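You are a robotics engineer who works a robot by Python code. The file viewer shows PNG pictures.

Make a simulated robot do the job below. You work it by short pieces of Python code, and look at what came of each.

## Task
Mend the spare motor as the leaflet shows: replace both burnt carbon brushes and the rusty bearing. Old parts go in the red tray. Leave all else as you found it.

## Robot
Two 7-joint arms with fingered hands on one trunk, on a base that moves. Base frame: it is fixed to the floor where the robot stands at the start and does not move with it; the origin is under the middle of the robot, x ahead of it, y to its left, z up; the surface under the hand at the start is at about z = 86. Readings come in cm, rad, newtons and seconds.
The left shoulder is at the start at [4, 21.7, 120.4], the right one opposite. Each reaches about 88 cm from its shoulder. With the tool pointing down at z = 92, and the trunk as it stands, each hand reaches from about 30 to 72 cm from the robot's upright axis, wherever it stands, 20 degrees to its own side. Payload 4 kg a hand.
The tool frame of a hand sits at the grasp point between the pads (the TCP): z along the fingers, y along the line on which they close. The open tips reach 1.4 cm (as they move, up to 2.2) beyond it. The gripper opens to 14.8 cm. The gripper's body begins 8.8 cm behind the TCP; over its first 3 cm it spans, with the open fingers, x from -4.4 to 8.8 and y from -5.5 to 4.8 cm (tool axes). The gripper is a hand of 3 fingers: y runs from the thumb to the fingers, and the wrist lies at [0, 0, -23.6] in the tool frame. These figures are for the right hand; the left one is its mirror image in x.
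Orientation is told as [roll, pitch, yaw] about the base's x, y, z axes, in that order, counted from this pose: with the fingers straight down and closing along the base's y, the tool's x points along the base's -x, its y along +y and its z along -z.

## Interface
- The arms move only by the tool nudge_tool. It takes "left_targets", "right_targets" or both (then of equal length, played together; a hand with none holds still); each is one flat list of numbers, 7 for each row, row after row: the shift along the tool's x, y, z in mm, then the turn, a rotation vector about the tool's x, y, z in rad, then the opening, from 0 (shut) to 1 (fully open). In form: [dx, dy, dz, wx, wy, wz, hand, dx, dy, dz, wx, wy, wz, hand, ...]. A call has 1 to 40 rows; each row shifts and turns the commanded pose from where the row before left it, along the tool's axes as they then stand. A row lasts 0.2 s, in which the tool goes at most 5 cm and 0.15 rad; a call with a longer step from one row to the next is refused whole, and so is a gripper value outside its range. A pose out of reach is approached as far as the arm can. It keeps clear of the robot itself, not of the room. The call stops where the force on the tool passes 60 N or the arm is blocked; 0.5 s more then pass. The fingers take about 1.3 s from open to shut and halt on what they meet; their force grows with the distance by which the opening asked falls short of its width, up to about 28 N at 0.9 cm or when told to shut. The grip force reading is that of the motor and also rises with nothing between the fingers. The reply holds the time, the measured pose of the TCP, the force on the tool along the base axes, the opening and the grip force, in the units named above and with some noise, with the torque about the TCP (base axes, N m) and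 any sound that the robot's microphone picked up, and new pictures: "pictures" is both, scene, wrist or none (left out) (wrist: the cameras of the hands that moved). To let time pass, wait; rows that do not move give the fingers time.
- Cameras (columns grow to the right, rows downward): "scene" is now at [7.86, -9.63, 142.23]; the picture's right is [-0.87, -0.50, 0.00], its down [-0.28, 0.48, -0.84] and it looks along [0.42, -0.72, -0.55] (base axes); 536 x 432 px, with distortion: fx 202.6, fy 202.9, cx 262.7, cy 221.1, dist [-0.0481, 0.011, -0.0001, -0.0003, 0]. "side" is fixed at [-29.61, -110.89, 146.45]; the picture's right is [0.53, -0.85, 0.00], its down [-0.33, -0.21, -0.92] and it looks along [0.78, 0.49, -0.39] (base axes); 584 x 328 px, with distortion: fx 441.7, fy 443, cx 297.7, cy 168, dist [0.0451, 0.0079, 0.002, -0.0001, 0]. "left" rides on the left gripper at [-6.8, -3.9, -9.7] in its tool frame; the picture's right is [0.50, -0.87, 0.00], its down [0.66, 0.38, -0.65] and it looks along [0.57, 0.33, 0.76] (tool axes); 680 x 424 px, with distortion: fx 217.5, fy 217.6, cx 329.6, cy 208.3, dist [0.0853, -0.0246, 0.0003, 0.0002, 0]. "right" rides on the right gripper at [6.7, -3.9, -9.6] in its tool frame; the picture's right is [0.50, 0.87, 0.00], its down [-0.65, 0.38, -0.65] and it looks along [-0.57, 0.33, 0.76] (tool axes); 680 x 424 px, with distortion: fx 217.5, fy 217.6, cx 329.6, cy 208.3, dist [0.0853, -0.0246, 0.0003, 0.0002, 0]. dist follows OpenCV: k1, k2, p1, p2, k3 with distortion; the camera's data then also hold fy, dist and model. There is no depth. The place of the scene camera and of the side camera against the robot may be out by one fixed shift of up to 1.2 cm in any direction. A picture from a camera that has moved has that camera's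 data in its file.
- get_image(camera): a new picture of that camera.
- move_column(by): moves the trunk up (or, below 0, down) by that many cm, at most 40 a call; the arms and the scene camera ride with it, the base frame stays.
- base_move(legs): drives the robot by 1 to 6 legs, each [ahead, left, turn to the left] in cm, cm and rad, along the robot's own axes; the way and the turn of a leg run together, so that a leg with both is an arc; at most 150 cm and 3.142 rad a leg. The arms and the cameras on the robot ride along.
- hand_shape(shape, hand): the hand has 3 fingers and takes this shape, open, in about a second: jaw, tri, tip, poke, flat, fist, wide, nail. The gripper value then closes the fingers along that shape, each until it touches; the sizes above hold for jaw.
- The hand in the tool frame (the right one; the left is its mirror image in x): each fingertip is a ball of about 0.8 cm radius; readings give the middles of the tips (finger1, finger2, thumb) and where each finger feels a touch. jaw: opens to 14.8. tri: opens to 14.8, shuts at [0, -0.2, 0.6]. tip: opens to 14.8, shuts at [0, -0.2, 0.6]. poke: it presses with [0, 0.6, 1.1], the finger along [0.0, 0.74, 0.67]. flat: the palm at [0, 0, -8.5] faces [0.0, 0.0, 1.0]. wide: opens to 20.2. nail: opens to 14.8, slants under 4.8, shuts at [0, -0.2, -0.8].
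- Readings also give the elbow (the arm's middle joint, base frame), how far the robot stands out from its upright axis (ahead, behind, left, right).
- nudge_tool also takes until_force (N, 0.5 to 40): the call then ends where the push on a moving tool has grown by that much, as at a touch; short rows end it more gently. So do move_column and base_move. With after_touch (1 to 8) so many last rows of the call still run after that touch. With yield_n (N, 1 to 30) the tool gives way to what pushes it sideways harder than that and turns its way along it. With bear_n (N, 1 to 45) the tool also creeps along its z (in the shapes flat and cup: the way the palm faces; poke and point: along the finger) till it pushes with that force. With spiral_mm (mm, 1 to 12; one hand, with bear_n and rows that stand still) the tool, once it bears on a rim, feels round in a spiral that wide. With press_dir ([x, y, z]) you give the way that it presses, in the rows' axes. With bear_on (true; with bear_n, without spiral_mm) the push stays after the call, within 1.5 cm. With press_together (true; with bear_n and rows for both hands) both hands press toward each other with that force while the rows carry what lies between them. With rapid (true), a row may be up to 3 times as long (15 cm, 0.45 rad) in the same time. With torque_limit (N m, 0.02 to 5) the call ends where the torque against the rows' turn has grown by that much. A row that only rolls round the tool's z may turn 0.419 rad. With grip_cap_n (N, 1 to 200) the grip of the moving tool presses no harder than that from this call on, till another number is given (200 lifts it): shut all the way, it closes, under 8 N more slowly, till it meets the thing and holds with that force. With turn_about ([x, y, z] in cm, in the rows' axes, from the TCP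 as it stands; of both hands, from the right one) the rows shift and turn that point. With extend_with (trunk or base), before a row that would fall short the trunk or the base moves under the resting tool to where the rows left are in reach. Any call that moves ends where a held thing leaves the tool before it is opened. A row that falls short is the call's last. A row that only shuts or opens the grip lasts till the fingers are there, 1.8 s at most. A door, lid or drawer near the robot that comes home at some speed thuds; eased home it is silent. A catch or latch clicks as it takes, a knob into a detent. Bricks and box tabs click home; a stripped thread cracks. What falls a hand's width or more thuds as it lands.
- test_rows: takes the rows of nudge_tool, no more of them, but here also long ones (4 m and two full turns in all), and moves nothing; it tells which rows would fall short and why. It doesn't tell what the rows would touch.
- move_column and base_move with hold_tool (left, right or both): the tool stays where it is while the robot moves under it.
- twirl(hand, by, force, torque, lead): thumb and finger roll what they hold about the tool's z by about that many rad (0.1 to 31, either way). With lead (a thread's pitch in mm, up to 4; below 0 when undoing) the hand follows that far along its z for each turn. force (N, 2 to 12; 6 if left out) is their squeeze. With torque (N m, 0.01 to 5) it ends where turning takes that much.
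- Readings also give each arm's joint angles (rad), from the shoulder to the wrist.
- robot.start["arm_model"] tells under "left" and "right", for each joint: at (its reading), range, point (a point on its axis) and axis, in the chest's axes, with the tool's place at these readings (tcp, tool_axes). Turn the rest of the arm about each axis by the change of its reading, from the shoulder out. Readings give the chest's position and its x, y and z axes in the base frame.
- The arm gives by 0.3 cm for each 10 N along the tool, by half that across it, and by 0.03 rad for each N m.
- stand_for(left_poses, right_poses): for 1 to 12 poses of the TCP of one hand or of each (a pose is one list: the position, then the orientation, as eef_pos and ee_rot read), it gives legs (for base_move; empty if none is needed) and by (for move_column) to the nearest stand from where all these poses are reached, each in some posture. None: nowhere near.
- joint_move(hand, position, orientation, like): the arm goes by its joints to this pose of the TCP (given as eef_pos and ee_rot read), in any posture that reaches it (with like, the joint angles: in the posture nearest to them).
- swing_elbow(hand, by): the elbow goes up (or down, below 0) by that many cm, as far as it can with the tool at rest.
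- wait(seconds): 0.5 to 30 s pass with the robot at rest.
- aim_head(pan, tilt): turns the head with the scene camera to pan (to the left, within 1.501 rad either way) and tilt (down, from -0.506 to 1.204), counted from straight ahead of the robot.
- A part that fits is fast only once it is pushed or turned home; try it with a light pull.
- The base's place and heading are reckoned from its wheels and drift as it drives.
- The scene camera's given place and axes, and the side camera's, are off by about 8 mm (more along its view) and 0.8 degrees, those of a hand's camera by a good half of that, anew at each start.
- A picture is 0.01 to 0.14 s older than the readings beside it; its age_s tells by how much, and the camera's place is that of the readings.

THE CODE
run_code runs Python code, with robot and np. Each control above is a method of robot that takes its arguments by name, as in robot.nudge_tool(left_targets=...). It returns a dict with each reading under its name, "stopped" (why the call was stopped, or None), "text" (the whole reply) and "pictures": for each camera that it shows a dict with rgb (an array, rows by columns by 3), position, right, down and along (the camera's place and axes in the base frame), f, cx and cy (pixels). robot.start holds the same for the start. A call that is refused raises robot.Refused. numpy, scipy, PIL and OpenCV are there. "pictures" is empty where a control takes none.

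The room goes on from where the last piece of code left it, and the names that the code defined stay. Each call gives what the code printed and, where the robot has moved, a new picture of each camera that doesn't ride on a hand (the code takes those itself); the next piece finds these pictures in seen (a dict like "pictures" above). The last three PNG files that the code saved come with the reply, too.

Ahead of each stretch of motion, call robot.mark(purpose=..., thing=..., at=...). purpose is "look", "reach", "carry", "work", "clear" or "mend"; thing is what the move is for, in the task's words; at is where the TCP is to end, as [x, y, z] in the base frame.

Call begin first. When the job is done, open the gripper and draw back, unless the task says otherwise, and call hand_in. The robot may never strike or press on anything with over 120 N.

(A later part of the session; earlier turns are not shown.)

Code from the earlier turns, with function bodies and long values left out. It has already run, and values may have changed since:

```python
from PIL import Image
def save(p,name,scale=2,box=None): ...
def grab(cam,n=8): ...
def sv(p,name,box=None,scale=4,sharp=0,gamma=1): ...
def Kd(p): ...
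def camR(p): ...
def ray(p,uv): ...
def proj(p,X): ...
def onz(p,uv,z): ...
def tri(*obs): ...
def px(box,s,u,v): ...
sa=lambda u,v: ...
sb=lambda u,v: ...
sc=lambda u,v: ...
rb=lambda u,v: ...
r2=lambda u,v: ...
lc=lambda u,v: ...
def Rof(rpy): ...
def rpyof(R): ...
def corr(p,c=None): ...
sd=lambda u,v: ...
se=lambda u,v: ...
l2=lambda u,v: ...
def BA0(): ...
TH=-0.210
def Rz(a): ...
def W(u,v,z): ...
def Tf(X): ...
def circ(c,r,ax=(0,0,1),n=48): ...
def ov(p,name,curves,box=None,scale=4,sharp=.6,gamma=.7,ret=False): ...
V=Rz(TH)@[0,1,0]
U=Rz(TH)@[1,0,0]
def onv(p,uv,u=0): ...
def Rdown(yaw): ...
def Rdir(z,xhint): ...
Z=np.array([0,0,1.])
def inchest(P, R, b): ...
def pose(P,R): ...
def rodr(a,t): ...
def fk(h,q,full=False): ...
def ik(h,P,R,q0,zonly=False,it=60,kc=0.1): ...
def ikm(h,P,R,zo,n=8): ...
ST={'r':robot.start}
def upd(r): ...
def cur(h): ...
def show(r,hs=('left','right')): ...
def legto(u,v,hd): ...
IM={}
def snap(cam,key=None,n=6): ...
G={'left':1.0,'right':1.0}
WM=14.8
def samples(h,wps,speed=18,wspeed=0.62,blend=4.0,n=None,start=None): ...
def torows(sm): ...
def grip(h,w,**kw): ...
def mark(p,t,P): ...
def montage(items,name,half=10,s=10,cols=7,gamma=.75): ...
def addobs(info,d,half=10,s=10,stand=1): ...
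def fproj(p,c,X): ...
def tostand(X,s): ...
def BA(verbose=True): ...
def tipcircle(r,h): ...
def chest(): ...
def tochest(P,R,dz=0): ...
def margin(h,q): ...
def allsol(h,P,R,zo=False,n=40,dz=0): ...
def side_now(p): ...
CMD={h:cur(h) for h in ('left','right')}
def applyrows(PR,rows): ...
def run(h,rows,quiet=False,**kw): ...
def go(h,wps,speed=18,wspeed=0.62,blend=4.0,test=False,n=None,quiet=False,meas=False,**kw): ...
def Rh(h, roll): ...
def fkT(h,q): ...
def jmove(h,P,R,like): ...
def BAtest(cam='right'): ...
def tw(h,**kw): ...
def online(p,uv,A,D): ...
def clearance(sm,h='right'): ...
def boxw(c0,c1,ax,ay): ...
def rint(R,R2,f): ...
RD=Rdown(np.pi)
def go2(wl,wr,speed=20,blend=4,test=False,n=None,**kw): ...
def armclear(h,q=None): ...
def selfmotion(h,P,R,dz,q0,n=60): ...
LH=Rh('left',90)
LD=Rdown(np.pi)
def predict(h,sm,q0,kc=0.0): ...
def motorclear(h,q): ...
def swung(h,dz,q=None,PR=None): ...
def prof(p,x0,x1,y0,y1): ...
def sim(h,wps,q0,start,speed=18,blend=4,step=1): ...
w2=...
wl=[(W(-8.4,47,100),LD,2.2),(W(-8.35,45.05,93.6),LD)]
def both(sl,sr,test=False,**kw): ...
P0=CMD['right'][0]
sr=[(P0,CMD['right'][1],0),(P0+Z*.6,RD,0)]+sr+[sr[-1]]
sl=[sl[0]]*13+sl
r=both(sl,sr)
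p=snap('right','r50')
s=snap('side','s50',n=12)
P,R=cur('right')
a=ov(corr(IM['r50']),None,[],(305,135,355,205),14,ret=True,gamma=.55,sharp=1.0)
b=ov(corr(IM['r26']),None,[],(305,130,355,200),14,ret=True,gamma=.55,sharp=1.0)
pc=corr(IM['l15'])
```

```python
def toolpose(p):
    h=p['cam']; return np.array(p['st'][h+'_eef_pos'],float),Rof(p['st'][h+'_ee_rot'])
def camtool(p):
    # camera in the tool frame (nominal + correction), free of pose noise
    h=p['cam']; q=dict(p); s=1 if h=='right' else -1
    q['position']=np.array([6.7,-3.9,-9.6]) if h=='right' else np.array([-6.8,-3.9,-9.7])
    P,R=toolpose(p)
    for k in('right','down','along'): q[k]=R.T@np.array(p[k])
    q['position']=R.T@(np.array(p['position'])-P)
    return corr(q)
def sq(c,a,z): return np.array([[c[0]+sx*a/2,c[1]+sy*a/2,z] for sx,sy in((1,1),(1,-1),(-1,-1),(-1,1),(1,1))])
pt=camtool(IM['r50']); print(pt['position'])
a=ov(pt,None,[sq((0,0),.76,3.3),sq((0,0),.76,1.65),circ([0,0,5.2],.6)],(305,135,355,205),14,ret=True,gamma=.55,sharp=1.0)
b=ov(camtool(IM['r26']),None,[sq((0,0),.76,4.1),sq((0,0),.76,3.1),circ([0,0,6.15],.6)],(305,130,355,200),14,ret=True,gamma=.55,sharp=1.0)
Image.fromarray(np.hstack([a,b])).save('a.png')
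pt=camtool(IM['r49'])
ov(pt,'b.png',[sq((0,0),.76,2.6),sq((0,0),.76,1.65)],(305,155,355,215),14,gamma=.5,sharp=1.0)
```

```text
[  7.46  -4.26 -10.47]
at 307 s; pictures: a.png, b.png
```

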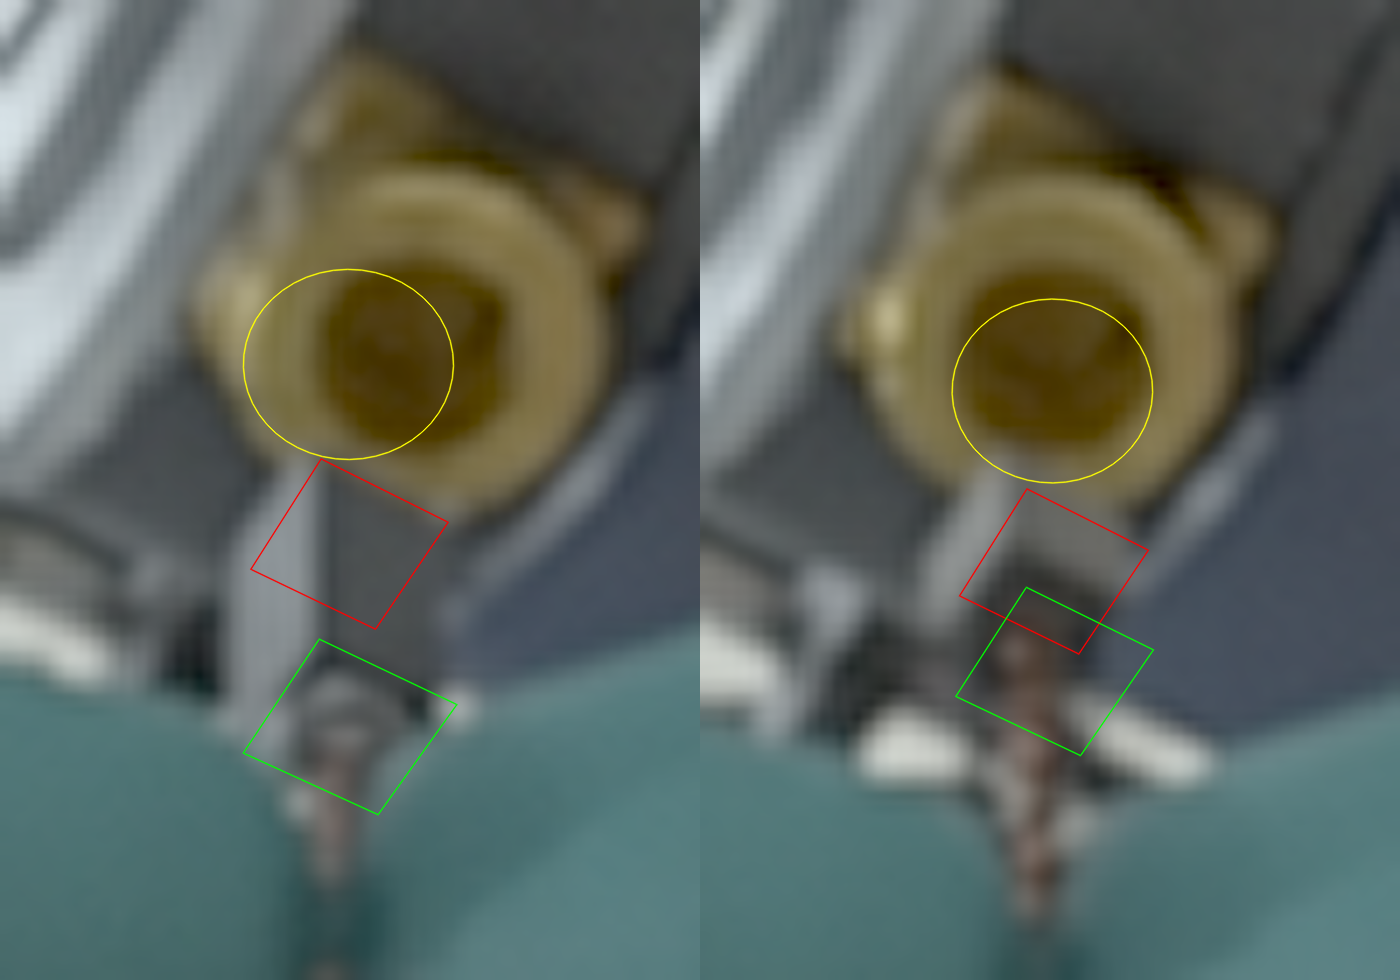

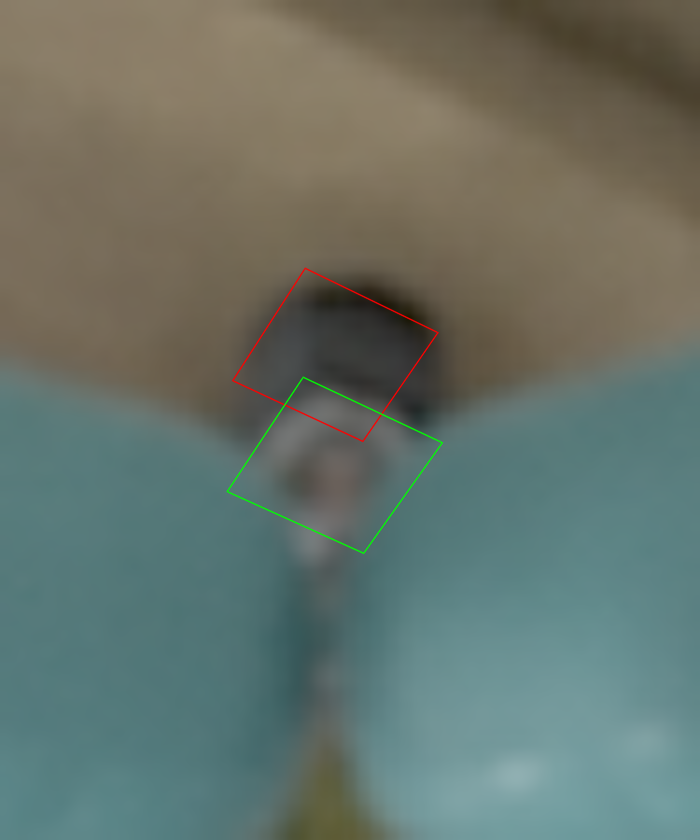

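```python
def rel(h,du=0,dv=0,dz=0): return CMD[h][0]+U*du+V*dv+Z*dz
r=go('right',[(rel('right',0.3,0.6,-0.36),None),(rel('right',0.3,1.4,-0.36),None)],speed=3,blend=.3)
p=snap('right','r51',n=10); pt=camtool(p); P,R=cur('right'); d=-5.4-Tf(P)[1]; print(d)
a=ov(pt,None,[sq((-.025,-.045),.8,3.35),circ([0,0,d],.6)],(305,145,355,215),14,ret=True,gamma=.55,sharp=1.0)
b=ov(pt,None,[],(305,145,355,215),14,ret=True,gamma=.55,sharp=1.0)
Image.fromarray(np.hstack([a,b])).save('a.png')
```

```text
t 308.6 stopped None
  right T [  0.11  -9.16 101.43] z-axis [0.004, 1.0, -0.004] x-axis [1.0, -0.004, 0.0] F [ 0.49  0.1  -0.1 ] M [-0.05 -0.02  0.01] w 0.49 g 7.7 q [ 0.9   1.01 -1.29  0.97 -0.8   1.98 -2.67]
  > right joints allow a turn about the tool's z of: [6.109, -0.349]
   right_touch [[0.38, 0.35, -0.97], [-0.35, 0.2, -0.95], [0.08, -0.46, -0.85]]
   meas-cmd [-0.24  0.04  0.09] [-3.8   0.01 -3.59]
3.758174185842952
at 309 s; pictures: scene, side, a.png
```

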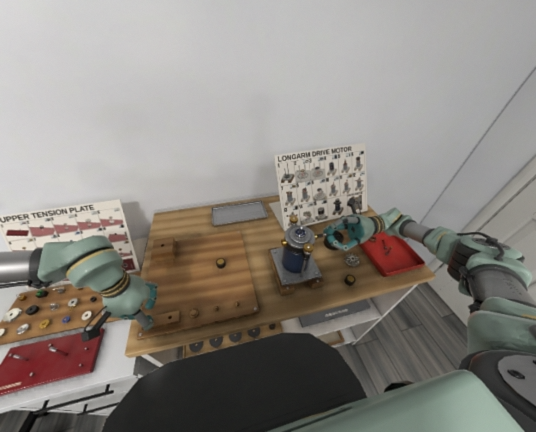

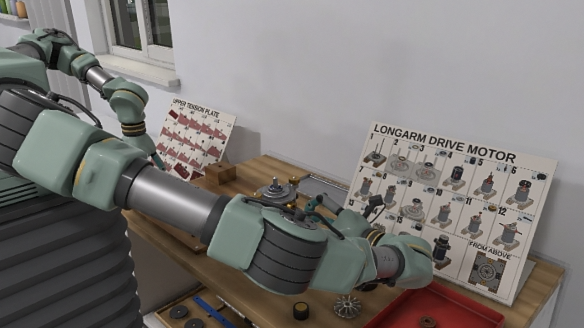

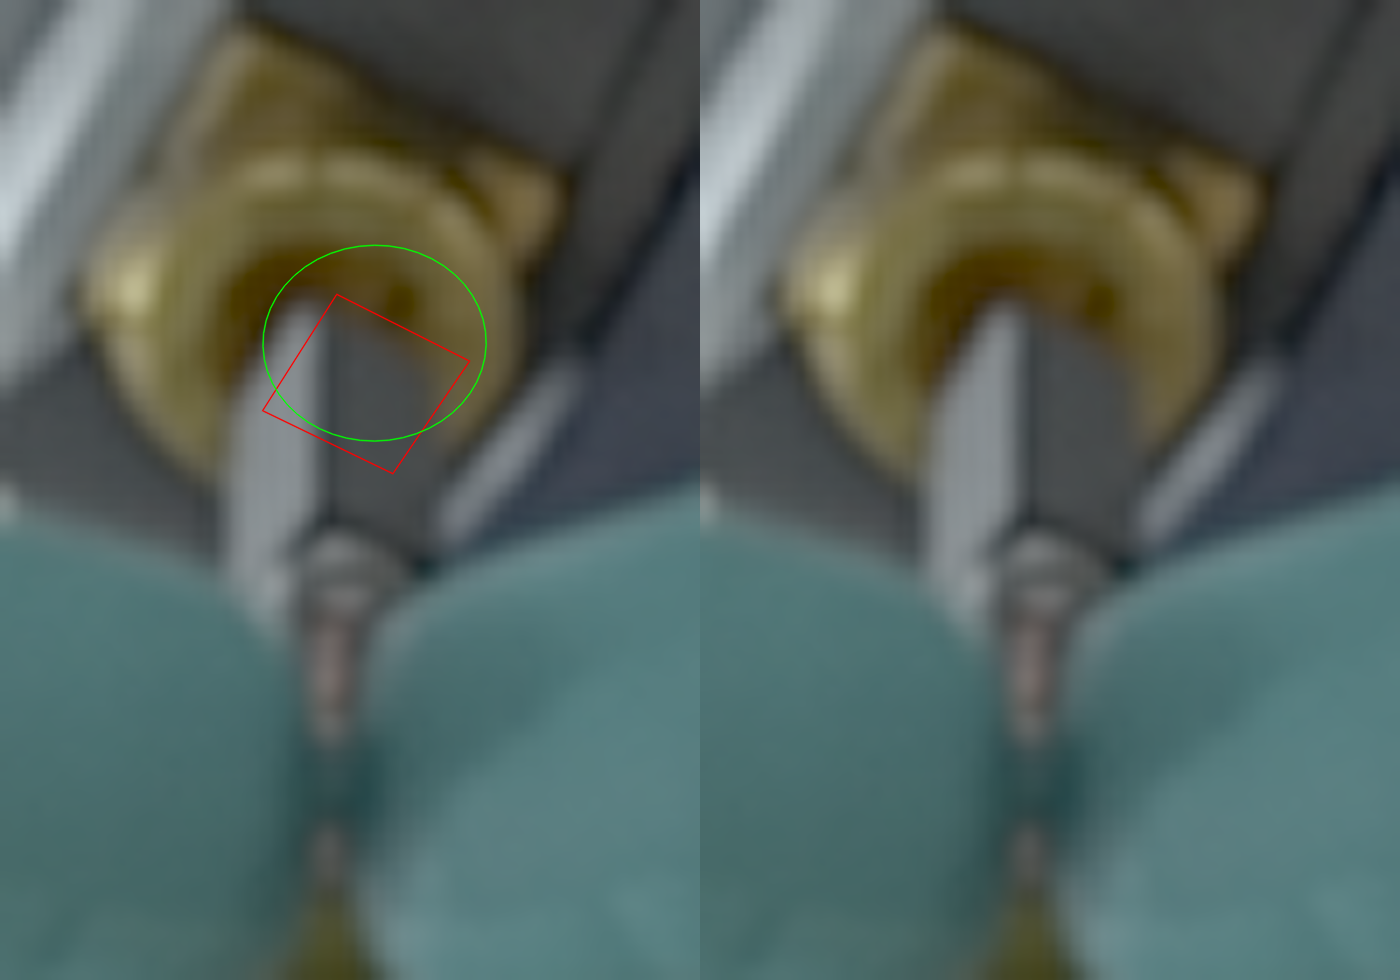

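```python
mark('work','new carbon brush',W(0.05,-5.6,101.55))
r=go('right',[(rel('right',-0.04,0.25,0.08),None),(rel('right',-0.04,3.5,0.1),None)],speed=1.8,blend=.1,until_force=3)
p=snap('right','r52',n=6)
sv(p,'a.png',(290,140,370,230),11,sharp=.8,gamma=.6); print(r['right_fingertips'])
```

```text
t 311.1 stopped None
  right T [  0.06  -5.79 101.61] z-axis [0.004, 1.0, -0.004] x-axis [1.0, -0.004, 0.002] F [-0.1   0.49  0.  ] M [ 0.04 -0.02 -0.04] w 0.49 g 7.8 q [ 0.91  1.03 -1.32  1.13 -0.69  1.79 -2.56]
  > right joints allow a turn about the tool's z of: [6.109, -0.524]
   right_touch [[0.28, 0.26, -0.89], [-0.17, 0.2, -0.9], [-0.05, -0.47, -0.85]]
   meas-cmd [-0.25 -0.09  0.17] [-3.8  -1.99 -3.6 ]
[[0.87, 0.45, -0.89], [-0.79, 0.5, -0.82], [0.03, -1.02, -0.89]]
at 311 s; pictures: scene, side, a.png
```

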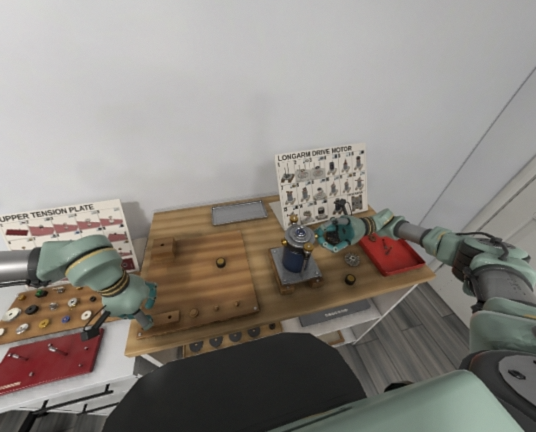

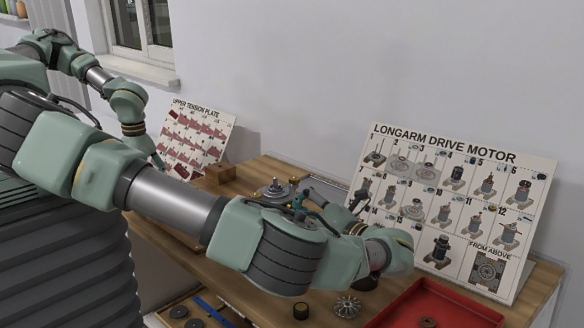

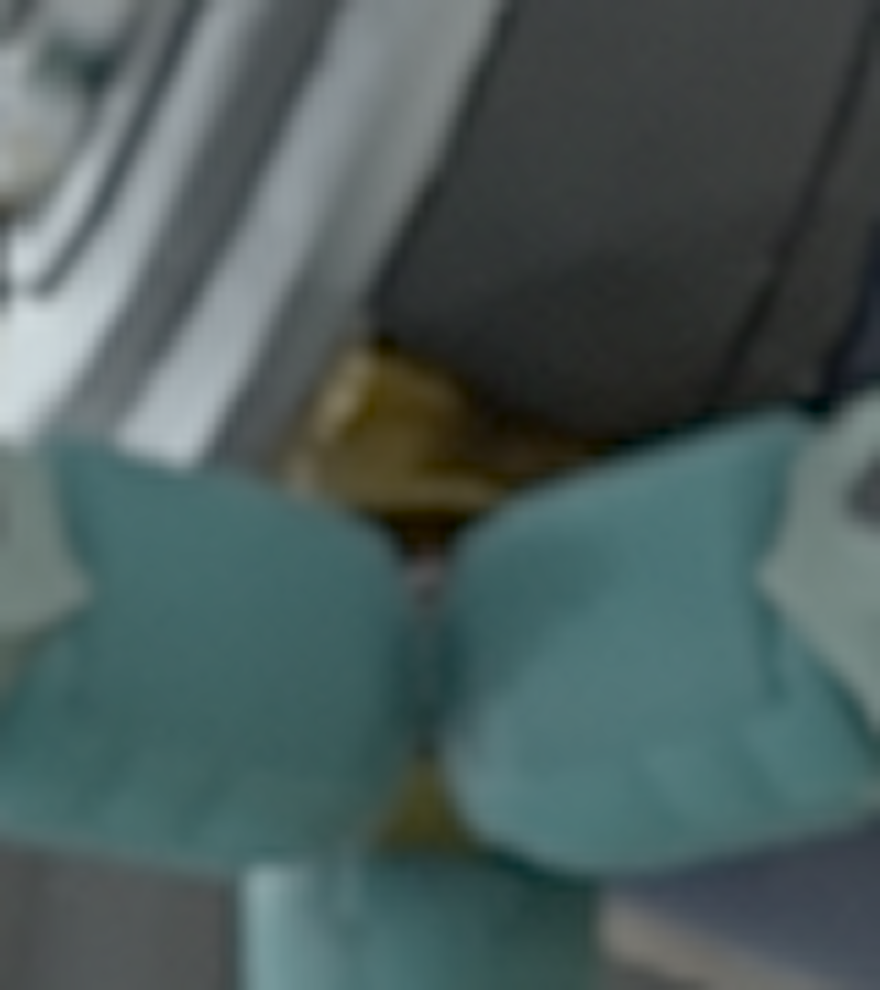

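```python
mark('work','new carbon brush',W(0.05,-6.0,101.6))
g=1.3/WM
rows=[0,0,1.5,0,0,0,0, 0,0,0,0,0,0,g, 0,0,-6,0,0,0,g, 0,0,-9,0,0,0,g, 0,0,-3,0,0,0,g]
r=run('right',rows)
p=snap('right','r53',n=6); pc=corr(p)
ov(pc,'a.png',[circ(W(0.02,-5.4,101.66),1.1,V),circ(W(0.02,-6.15,101.66),.42,V),circ(W(0.02,-6.7,101.66),.42,V)],(290,140,370,230),11,gamma=.6)
```

```text
t 313.1 stopped None
  right T [ -0.01  -7.24 101.61] z-axis [0.004, 1.0, -0.004] x-axis [1.0, -0.004, 0.0] F [-0.26  0.76  0.  ] M [0.03 0.03 0.  ] w 1.33 g 0.0 q [ 0.91  1.03 -1.32  1.07 -0.73  1.87 -2.61]
  > right joints allow a turn about the tool's z of: [6.109, -0.524]
   meas-cmd [-0.32  0.11  0.17] [-3.8   0.01 -3.59]
at 313 s; pictures: scene, side, a.png
```

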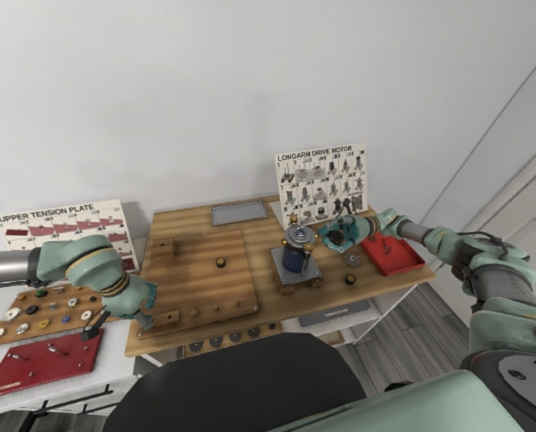

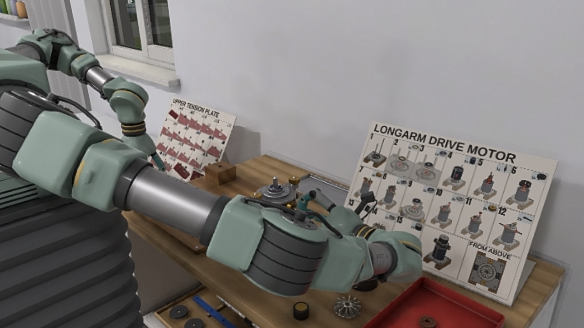

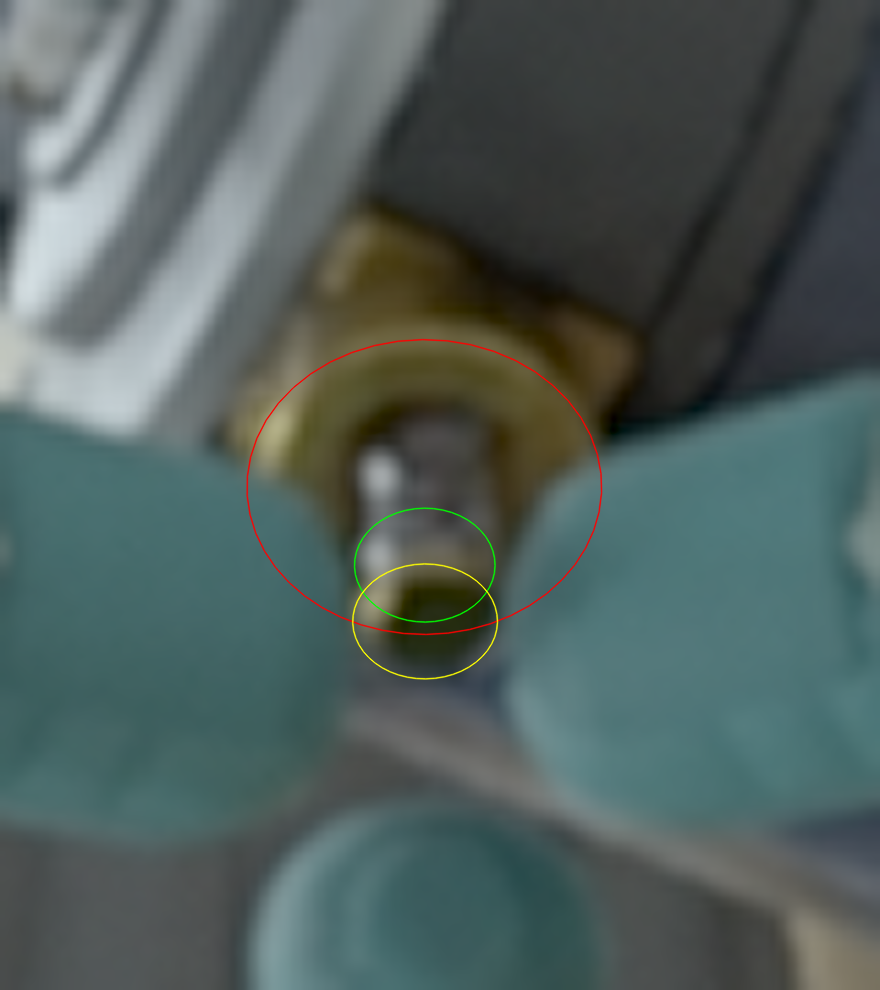

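```python
rows=[0,0,0,0,0,0,0]+[0.1,0,3.0,0,0,0,0]*6
r=run('right',rows,until_force=4)
p=snap('right','r54',n=6); pc=corr(p)
ov(pc,'a.png',[circ(W(0.02,-5.4,101.66),1.1,V)],(290,140,370,230),11,gamma=.6); print(r['right_fingertips'])
```

```text
t 315.6 stopped stopped in row 7 (right hand): the force on the tool changed by as much as was asked; the commanded pose now lies on the row's line, as far along as the tool got
  right T [  0.16  -5.9  101.57] z-axis [0.004, 1.0, -0.003] x-axis [1.0, -0.004, -0.0] F [ 0.03 -2.55 -0.8 ] M [ 0.01 -0.05  0.03] w 0.0 g 7.8 q [ 0.9   1.03 -1.31  1.12 -0.7   1.8  -2.57]
  > right joints allow a turn about the tool's z of: [6.109, -0.524]
  > stopped in row 7 (right hand): the force on the tool changed by as much as was asked; the commanded pose now lies on the row's line, as far along as the tool got
   meas-cmd [0. 0. 0.] [0. 0. 0.]
[[0.62, 0.48, -0.8], [-0.61, 0.34, -0.77], [-0.08, -0.67, -0.77]]
at 316 s; pictures: scene, side, a.png
```

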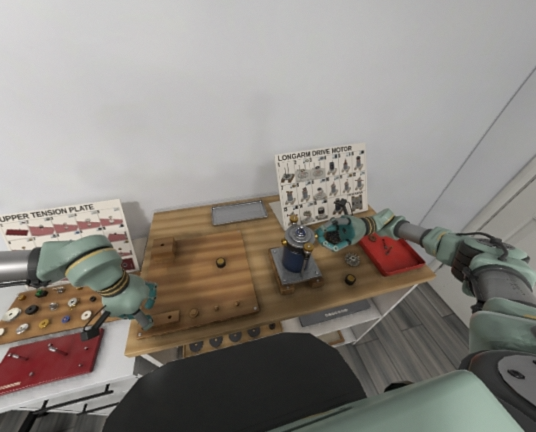

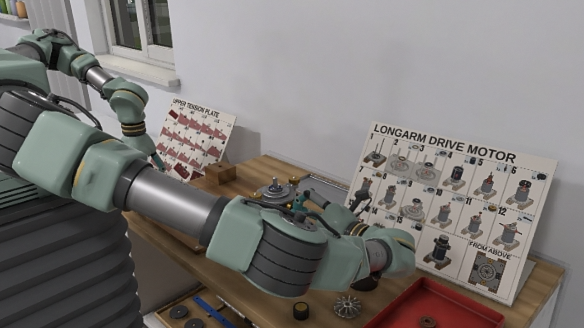

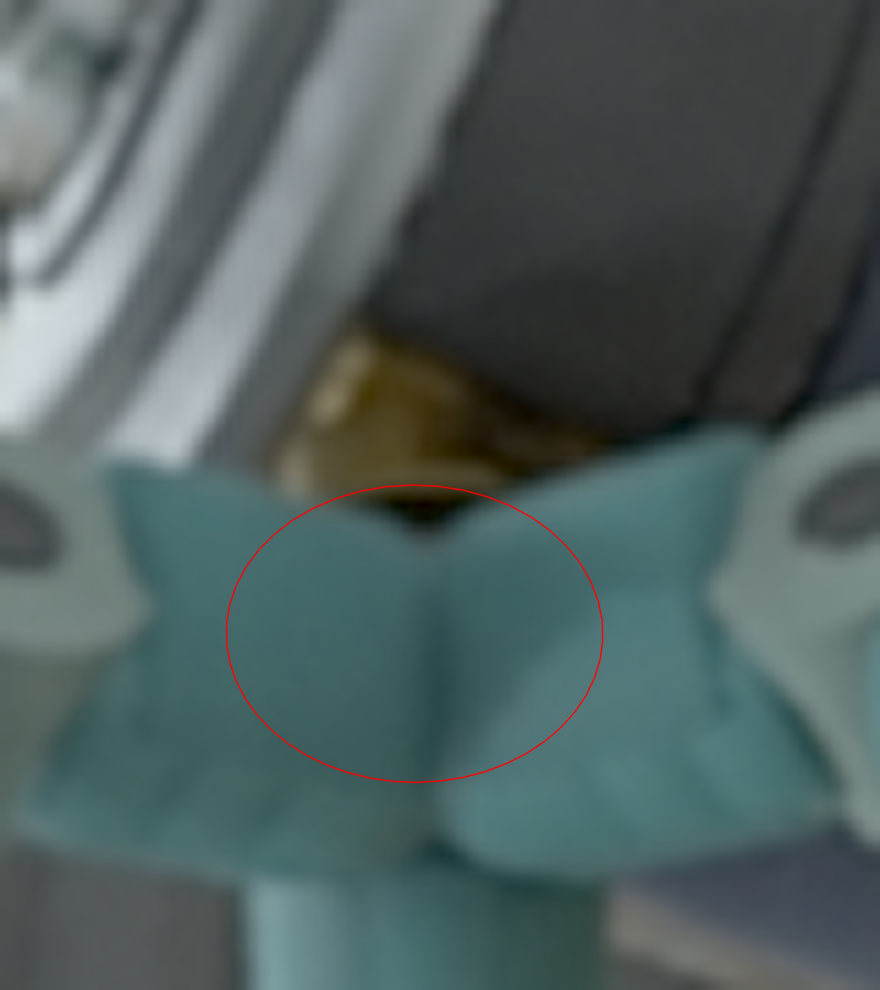

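```python
pc=corr(IM['l15']); P,R=toolpose(IM['l15'])
hh=px((200,110),6,832,445)-[1.5,0]; bb=px((200,110),6,830,298)-[1.5,0]
for z in (91.3,91.5,91.7): X=onz(pc,hh,z); print(z,Tf(X),np.round(R.T@(X-P),2))
for z in (88.0,88.2,88.4): X=onz(pc,bb,z); print(z,Tf(X),np.round(R.T@(X-P),2))
# scale check from the rack's corners, against the right hand's picture
pr=corr(IM['r47'])
for z in (88.0,88.2,88.4):
    a=onz(pr,px((210,80),6,143,66),z); b=onz(pr,px((210,80),6,86,300),z)
    c=onz(pc,px((200,110),6,1048,300),z); d=onz(pc,px((200,110),6,958,110),z)
    print(z,Tf(a),Tf(b),Tf(c),Tf(d))
print(Tf(cur('left')[0]),Tf(CMD['left'][0]))
for k in IM:
    if k.startswith('l') and 'st' in IM[k]: st=IM[k]['st']; print(k,Tf(st['left_eef_pos']),st['left_gripper_width'],st['left_fingertips'],st.get('left_touch'),np.round(st['left_joint angles'],2))
```

```text
91.3 [-7.75 44.69 91.3 ] [ 0.62 -0.    2.12]
91.5 [-7.87 44.75 91.5 ] [ 0.49 -0.07  1.92]
91.7 [-7.99 44.82 91.7 ] [ 0.37 -0.13  1.72]
88.0 [-7.84 44.75 88.  ] [ 0.53 -0.1   5.42]
88.2 [-7.93 44.8  88.2 ] [ 0.43 -0.15  5.22]
88.4 [-8.03 44.85 88.4 ] [ 0.33 -0.2   5.02]
88.0 [-7.02 47.56 88.  ] [-9.91 47.58 88.  ] [-6.29 47.39 88.  ] [-9.22 47.4  88.  ]
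88.2 [-6.94 47.51 88.2 ] [-9.79 47.53 88.2 ] [-6.41 47.41 88.2 ] [-9.3  47.42 88.2 ]
88.4 [-6.86 47.47 88.4 ] [-9.68 47.49 88.4 ] [-6.52 47.43 88.4 ] [-9.38 47.44 88.4 ]
[-8.34 44.73 93.4 ] [-8.35 45.05 93.6 ]
left1 [ -1.74  20.91 126.15] 14.77 [[-7.08, 4.18, 0.64], [7.08, 4.18, 0.6], [0.04, -8.19, 0.61]] None [ 2.22  0.1  -1.62  1.27 -1.74  2.22 -1.14]
l2 [ -0.09  13.06 101.79] 4.98 [[-2.77, 1.57, 0.64], [2.71, 1.61, 0.68], [-0.04, -3.28, 0.59]] None [ 0.7   0.39 -0.83  1.73 -1.4   0.86 -1.29]
l3 [ -0.02   6.34 101.45] 2.57 [[-1.82, 1.08, 0.58], [1.79, 0.9, 0.45], [0.07, -2.08, 0.65]] [[-1.41, 0.87, 0.63], [1.13, 0.7, 0.55], [-0.14, -1.51, 0.62]] [ 0.73  0.24 -0.91  1.64 -1.47  0.78 -1.24]
l4 [ -0.18   6.33 101.43] 3.88 [[-2.45, 1.43, 0.55], [2.39, 1.31, 0.57], [-0.02, -2.89, 0.6]] None [ 0.64  0.22 -0.89  1.52 -1.4   0.84 -1.48]
l5 [  0.25   7.14 101.58] 2.73 [[-1.78, 1.1, 0.54], [1.68, 1.02, 0.63], [0.05, -2.12, 0.44]] [[-1.38, 0.77, 0.59], [1.26, 0.66, 0.6], [-0.02, -1.63, 0.47]] [ 1.27  0.33 -1.93  1.52  0.56  0.6   2.63]
l6 [  0.07  11.74 101.43] 2.63 [[-1.85, 0.99, 0.6], [1.68, 1.02, 0.63], [-0.04, -2.24, 0.59]] [[-1.37, 0.75, 0.55], [1.29, 0.59, 0.63], [0.02, -1.59, 0.62]] [ 1.3   0.43 -1.97  1.57  0.51  0.67  2.63]
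l7 [ 6.91 24.09 88.99] 2.67 [[-1.85, 0.99, 0.6], [1.66, 1.04, 0.49], [-0.04, -2.24, 0.59]] [[-1.46, 0.61, 0.55], [1.23, 0.55, 0.52], [0.0, -1.73, 0.54]] [ 1.66  0.06 -2.22  1.3  -1.6   1.15  2.38]
l8 [  0.07   7.39 101.57] 1.86 [[-1.3, 0.63, -0.9], [1.28, 0.72, -0.89], [0.01, -1.83, -0.87]] None [ 0.81  0.33 -1.18  1.54 -0.95  0.61  1.5 ]
l9 [  0.11   5.14 101.64] 1.62 [[-1.39, 0.79, -0.82], [1.33, 0.81, -0.79], [0.09, -1.6, -0.82]] [None, None, [0.02, -1.02, -0.29]] [ 0.82  0.28 -1.2   1.5  -0.95  0.58  1.52]
l10 [  0.16   5.3  101.59] 1.28 [[-1.3, 0.8, -0.68], [1.41, 0.82, -0.65], [-0.05, -1.5, -0.84]] [[-0.69, 0.83, 0.0], [0.67, 0.79, -0.01], [0.07, -1.03, 0.01]] [ 0.82  0.29 -1.2   1.5  -0.95  0.59  1.52]
l11 [ -0.01   5.51 101.64] 0.38 [[-0.73, 0.41, -0.87], [0.89, 0.51, -0.89], [-0.01, -0.96, -0.89]] [[-0.26, 0.24, -0.5], [0.39, 0.3, -0.5], [0.02, -0.31, -0.62]] [ 0.82  0.29 -1.2   1.51 -0.95  0.59  1.52]
l12 [  0.03  11.49 101.46] 0.37 [[-0.73, 0.41, -0.87], [0.79, 0.51, -0.9], [-0.01, -0.96, -0.89]] [[-0.27, 0.28, -0.51], [0.31, 0.26, -0.55], [0.02, -0.33, -0.61]] [ 0.79  0.42 -1.15  1.58 -0.92  0.67  1.46]
l13 [ -4.26  10.03 116.  ] 0.37 [[-0.73, 0.41, -0.87], [0.79, 0.51, -0.9], [-0.01, -0.96, -0.89]] [[-0.3, 0.32, -0.41], [0.31, 0.28, -0.53], [0.03, -0.32, -0.49]] [ 1.17  0.53 -1.38  1.97 -0.9   0.24  2.03]
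l14 [ -7.89  59.81 105.64] 2.4 [[-1.68, 1.01, -0.81], [1.67, 0.87, -0.86], [0.01, -1.99, -0.77]] None [ 2.13  1.22 -2.15  2.1  -1.96  1.71  1.85]
l15 [-8.37 44.71 93.42] 2.32 [[-1.68, 1.01, -0.81], [1.67, 0.87, -0.86], [0.06, -1.85, -0.81]] None [ 1.67  0.83 -2.06  2.2  -2.17  1.4   2.56]
at 316 s; pictures: none, as the robot has not moved
```

```python
mark('reach','new carbon brush',W(-7.93,44.8,90.9))
sl=samples('left',[(rel('left',0.40,0.1,-0.9),None,2.0),(rel('left',0.40,0.1,-2.45),None,1.75)],4,.62,.5,start=(*CMD['left'],G['left']))
sr=samples('right',[(rel('right',0,-1.5,0),None,0),(rel('right',0,-4.2,0),None,2.5)],8,.62,1,start=(*CMD['right'],G['right']))
r=both(sl,sr)
p=snap('left','l16'); pt=camtool(p)
ov(pt,'a.png',[circ([0,0,-.85],.42),circ([0,0,2.6],.5)],(285,140,385,240),10,gamma=.7); print(r['left_fingertips'])
p=snap('right','r55'); pc=corr(p)
ov(pc,'b.png',[circ(W(0.02,-5.4,101.66),1.1,V),circ(W(0.02,-6.15,101.66),.42,V)],(290,125,370,215),11,gamma=.6)
```

```text
t 317.0 stopped None
  left T [-7.96 44.75 90.96] z-axis [-0.0, -0.01, -1.0] x-axis [1.0, -0.006, 0.0] F [0.46 0.71 0.4 ] M [ 0.01 -0.01  0.02] w 1.7 g 0.2 q [ 1.61  0.81 -2.07  2.15 -2.2   1.37  2.56]
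  right T [  0.07 -10.19 101.54] z-axis [0.004, 1.0, -0.003] x-axis [1.0, -0.004, 0.002] F [ 0.73 -0.05 -0.3 ] M [ 0.   -0.06 -0.02] w 2.36 g 0.0 q [ 0.93  1.01 -1.31  0.93 -0.82  2.04 -2.7 ]
  > left joints allow a turn about the tool's z of: [5.76, -1.047]
  > right joints allow a turn about the tool's z of: [6.109, -0.349]
   meas-cmd left [-0.01 -0.4  -0.19]
   meas-cmd right [-0.09 -0.09 -0.03]
[[-1.51, 0.83, -0.8], [1.46, 0.78, -0.76], [0.01, -1.72, -0.77]]
at 317 s; pictures: scene, side, a.png, b.png
```

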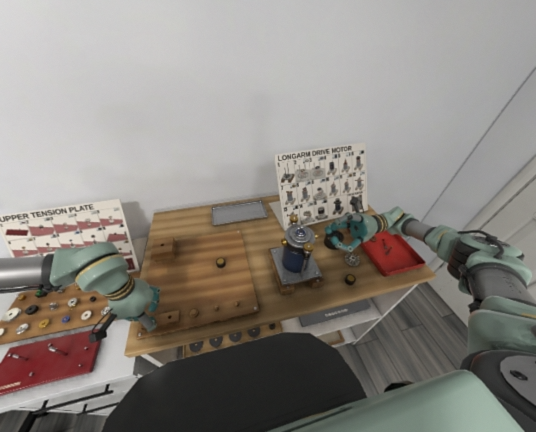

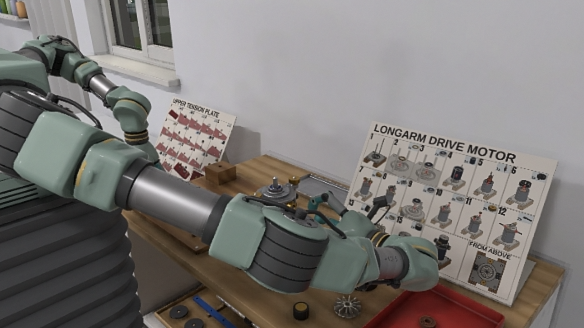

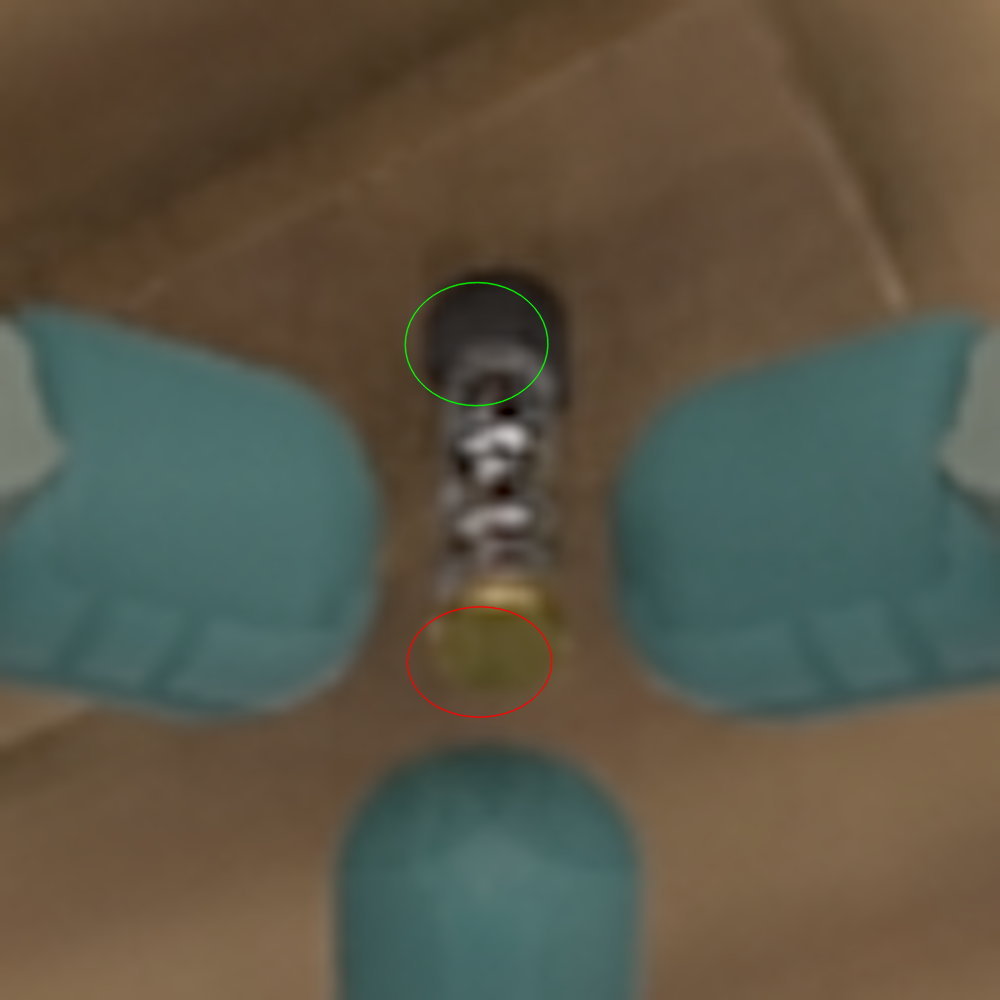

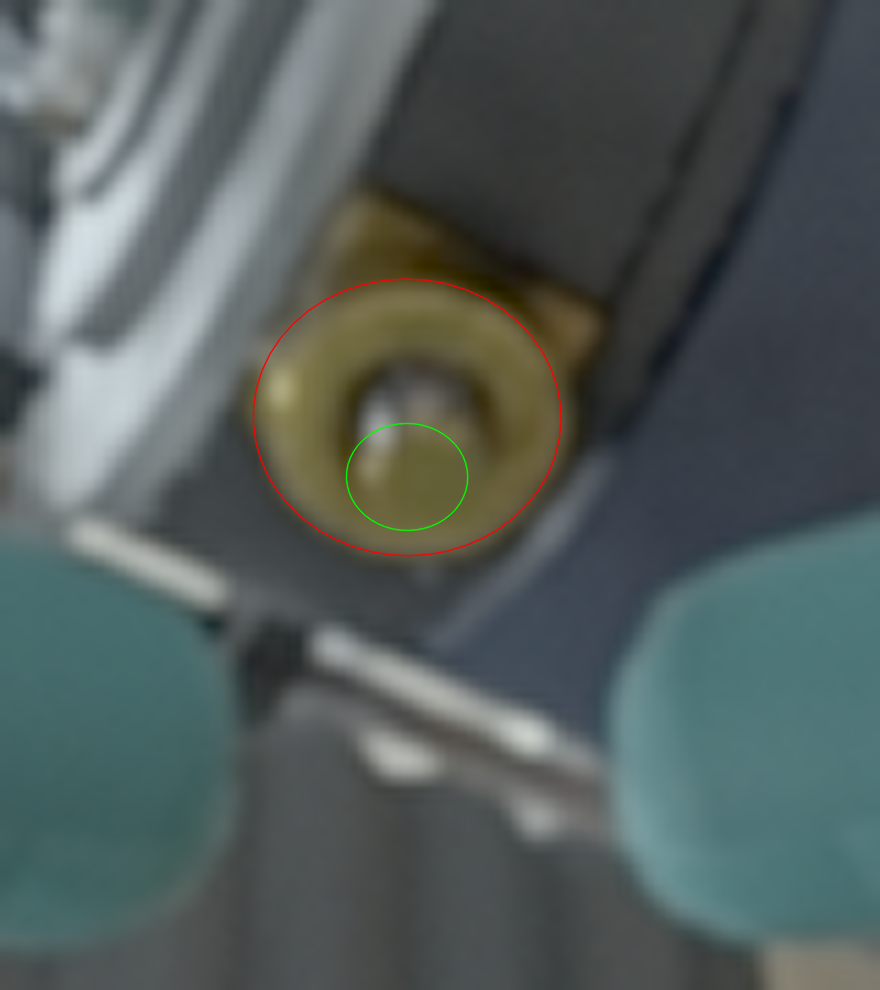

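```python
r=run('left',[0,0,1.2,0,0,0,1.3/WM, 0,0,0,0,0,0,0],grip_cap_n=8)
p=snap('left','l17'); pt=camtool(p)
ov(pt,'a.png',[circ([0,0,-.85],.42),circ([0,0,2.6],.5)],(285,140,385,240),10,gamma=.7); print(r['left_fingertips'])
print(np.round(LH.T@Rz(TH),2))
P0=CMD['left'][0]
wl=[(P0+Z*7,LD),(W(-5,28,104),rint(LD,LH,.55)),(W(0,13,101.9),LH),(W(0,10.6,101.9),LH)]
sml,qsl=sim('left',wl,ST['r']['left_joint angles'],(*CMD['left'],0))
go('left',wl,test=True)
```

```text
t 318.6 stopped None
  left T [-7.99 44.94 90.85] z-axis [-0.0, -0.01, -1.0] x-axis [1.0, -0.006, 0.0] F [ 0.53 -0.09 -0.4 ] M [ 0.   -0.01 -0.01] w 0.47 g 8.1 q [ 1.61  0.81 -2.07  2.15 -2.21  1.37  2.56]
  > left joints allow a turn about the tool's z of: [5.76, -1.047]
   left_touch [[-0.3, 0.21, -0.81], [0.26, 0.21, -0.87], [-0.04, -0.32, -0.76]]
   meas-cmd [-0.04 -0.21 -0.18] [-10.     0.03  -5.59]
[[-0.82, 0.51, -0.92], [0.77, 0.47, -0.94], [0.0, -0.91, -0.91]]
[[ 1. -0. -0.]
 [ 0. -0.  1.]
 [ 0. -1.  0.]]
[-7.95 45.15 91.03] [ 1.61  0.81 -2.07  2.15 -2.21  1.37  2.56] [-15.97  69.55 126.22] 46.3
[-7.95 45.15 92.56] [ 1.65  0.81 -2.06  2.16 -2.17  1.4   2.54] [-15.95  69.52 127.21] 46.5
[-7.94 45.09 95.56] [ 1.71  0.83 -2.04  2.18 -2.11  1.44  2.51] [-16.39  69.87 129.04] 47.3
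[-7.77 44.11 97.99] [ 1.75  0.84 -2.    2.19 -2.04  1.44  2.48] [-16.94  70.33 130.02] 48.2
[-7.4  41.97 99.14] [ 1.73  0.87 -1.93  2.18 -1.97  1.38  2.47] [-17.38  70.83 129.52] 48.8
[-6.99 39.56 99.97] [ 1.68  0.88 -1.87  2.17 -1.89  1.29  2.46] [-17.69  71.22 128.55] 49.2
[ -6.57  37.16 100.81] [ 1.63  0.89 -1.8   2.15 -1.82  1.2   2.45] [-17.87  71.46 127.46] 49.3
[ -6.16  34.75 101.65] [ 1.58  0.9  -1.75  2.13 -1.75  1.1   2.43] [-17.93  71.53 126.23] 49.3
[ -5.75  32.34 102.49] [ 1.52  0.89 -1.69  2.11 -1.67  1.    2.41] [-17.88  71.43 124.85] 49.0
[ -5.32  29.92 103.3 ] [ 1.45  0.88 -1.63  2.09 -1.6   0.9   2.39] [-17.72  71.13 123.28] 48.4
[ -4.74  27.45 103.7 ] [ 1.37  0.86 -1.58  2.06 -1.52  0.8   2.34] [-17.41  70.5  121.27] 47.4
[ -3.97  24.91 103.57] [ 1.27  0.82 -1.52  2.   -1.43  0.71  2.25] [-17.03  69.43 118.65] 45.9
[ -3.11  22.33 103.21] [ 1.16  0.76 -1.45  1.94 -1.32  0.65  2.12] [-16.8   67.91 115.46] 44.2
[ -2.25  19.76 102.85] [ 1.03  0.69 -1.35  1.85 -1.21  0.63  1.96] [-16.88  65.89 111.83] 42.3
[ -1.39  17.18 102.49] [ 0.91  0.61 -1.25  1.76 -1.11  0.64  1.78] [-17.31  63.24 108.01] 40.3
[ -0.54  14.61 102.12] [ 0.81  0.5  -1.14  1.65 -1.03  0.7   1.59] [-18.    59.91 104.4 ] 38.2
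[ -0.01  12.13 101.9 ] [ 0.76  0.41 -1.09  1.56 -1.    0.73  1.48] [-18.21  56.88 102.38] 36.1
[  0.   10.6 101.9] [ 0.76  0.38 -1.1   1.54 -1.01  0.71  1.49] [-17.78  55.71 102.28] 34.5
[  0.   10.6 101.9] [ 0.76  0.38 -1.1   1.54 -1.01  0.71  1.49] [-17.78  55.71 102.28] 34.5
17 every row is in reach
left fingertips at the last pose, as now bent (base frame): [[42.1, -49.9, 102.5], [43.6, -50.2, 102.5], [42.8, -50.0, 101.1]]
at 319 s; pictures: scene, side, a.png
```

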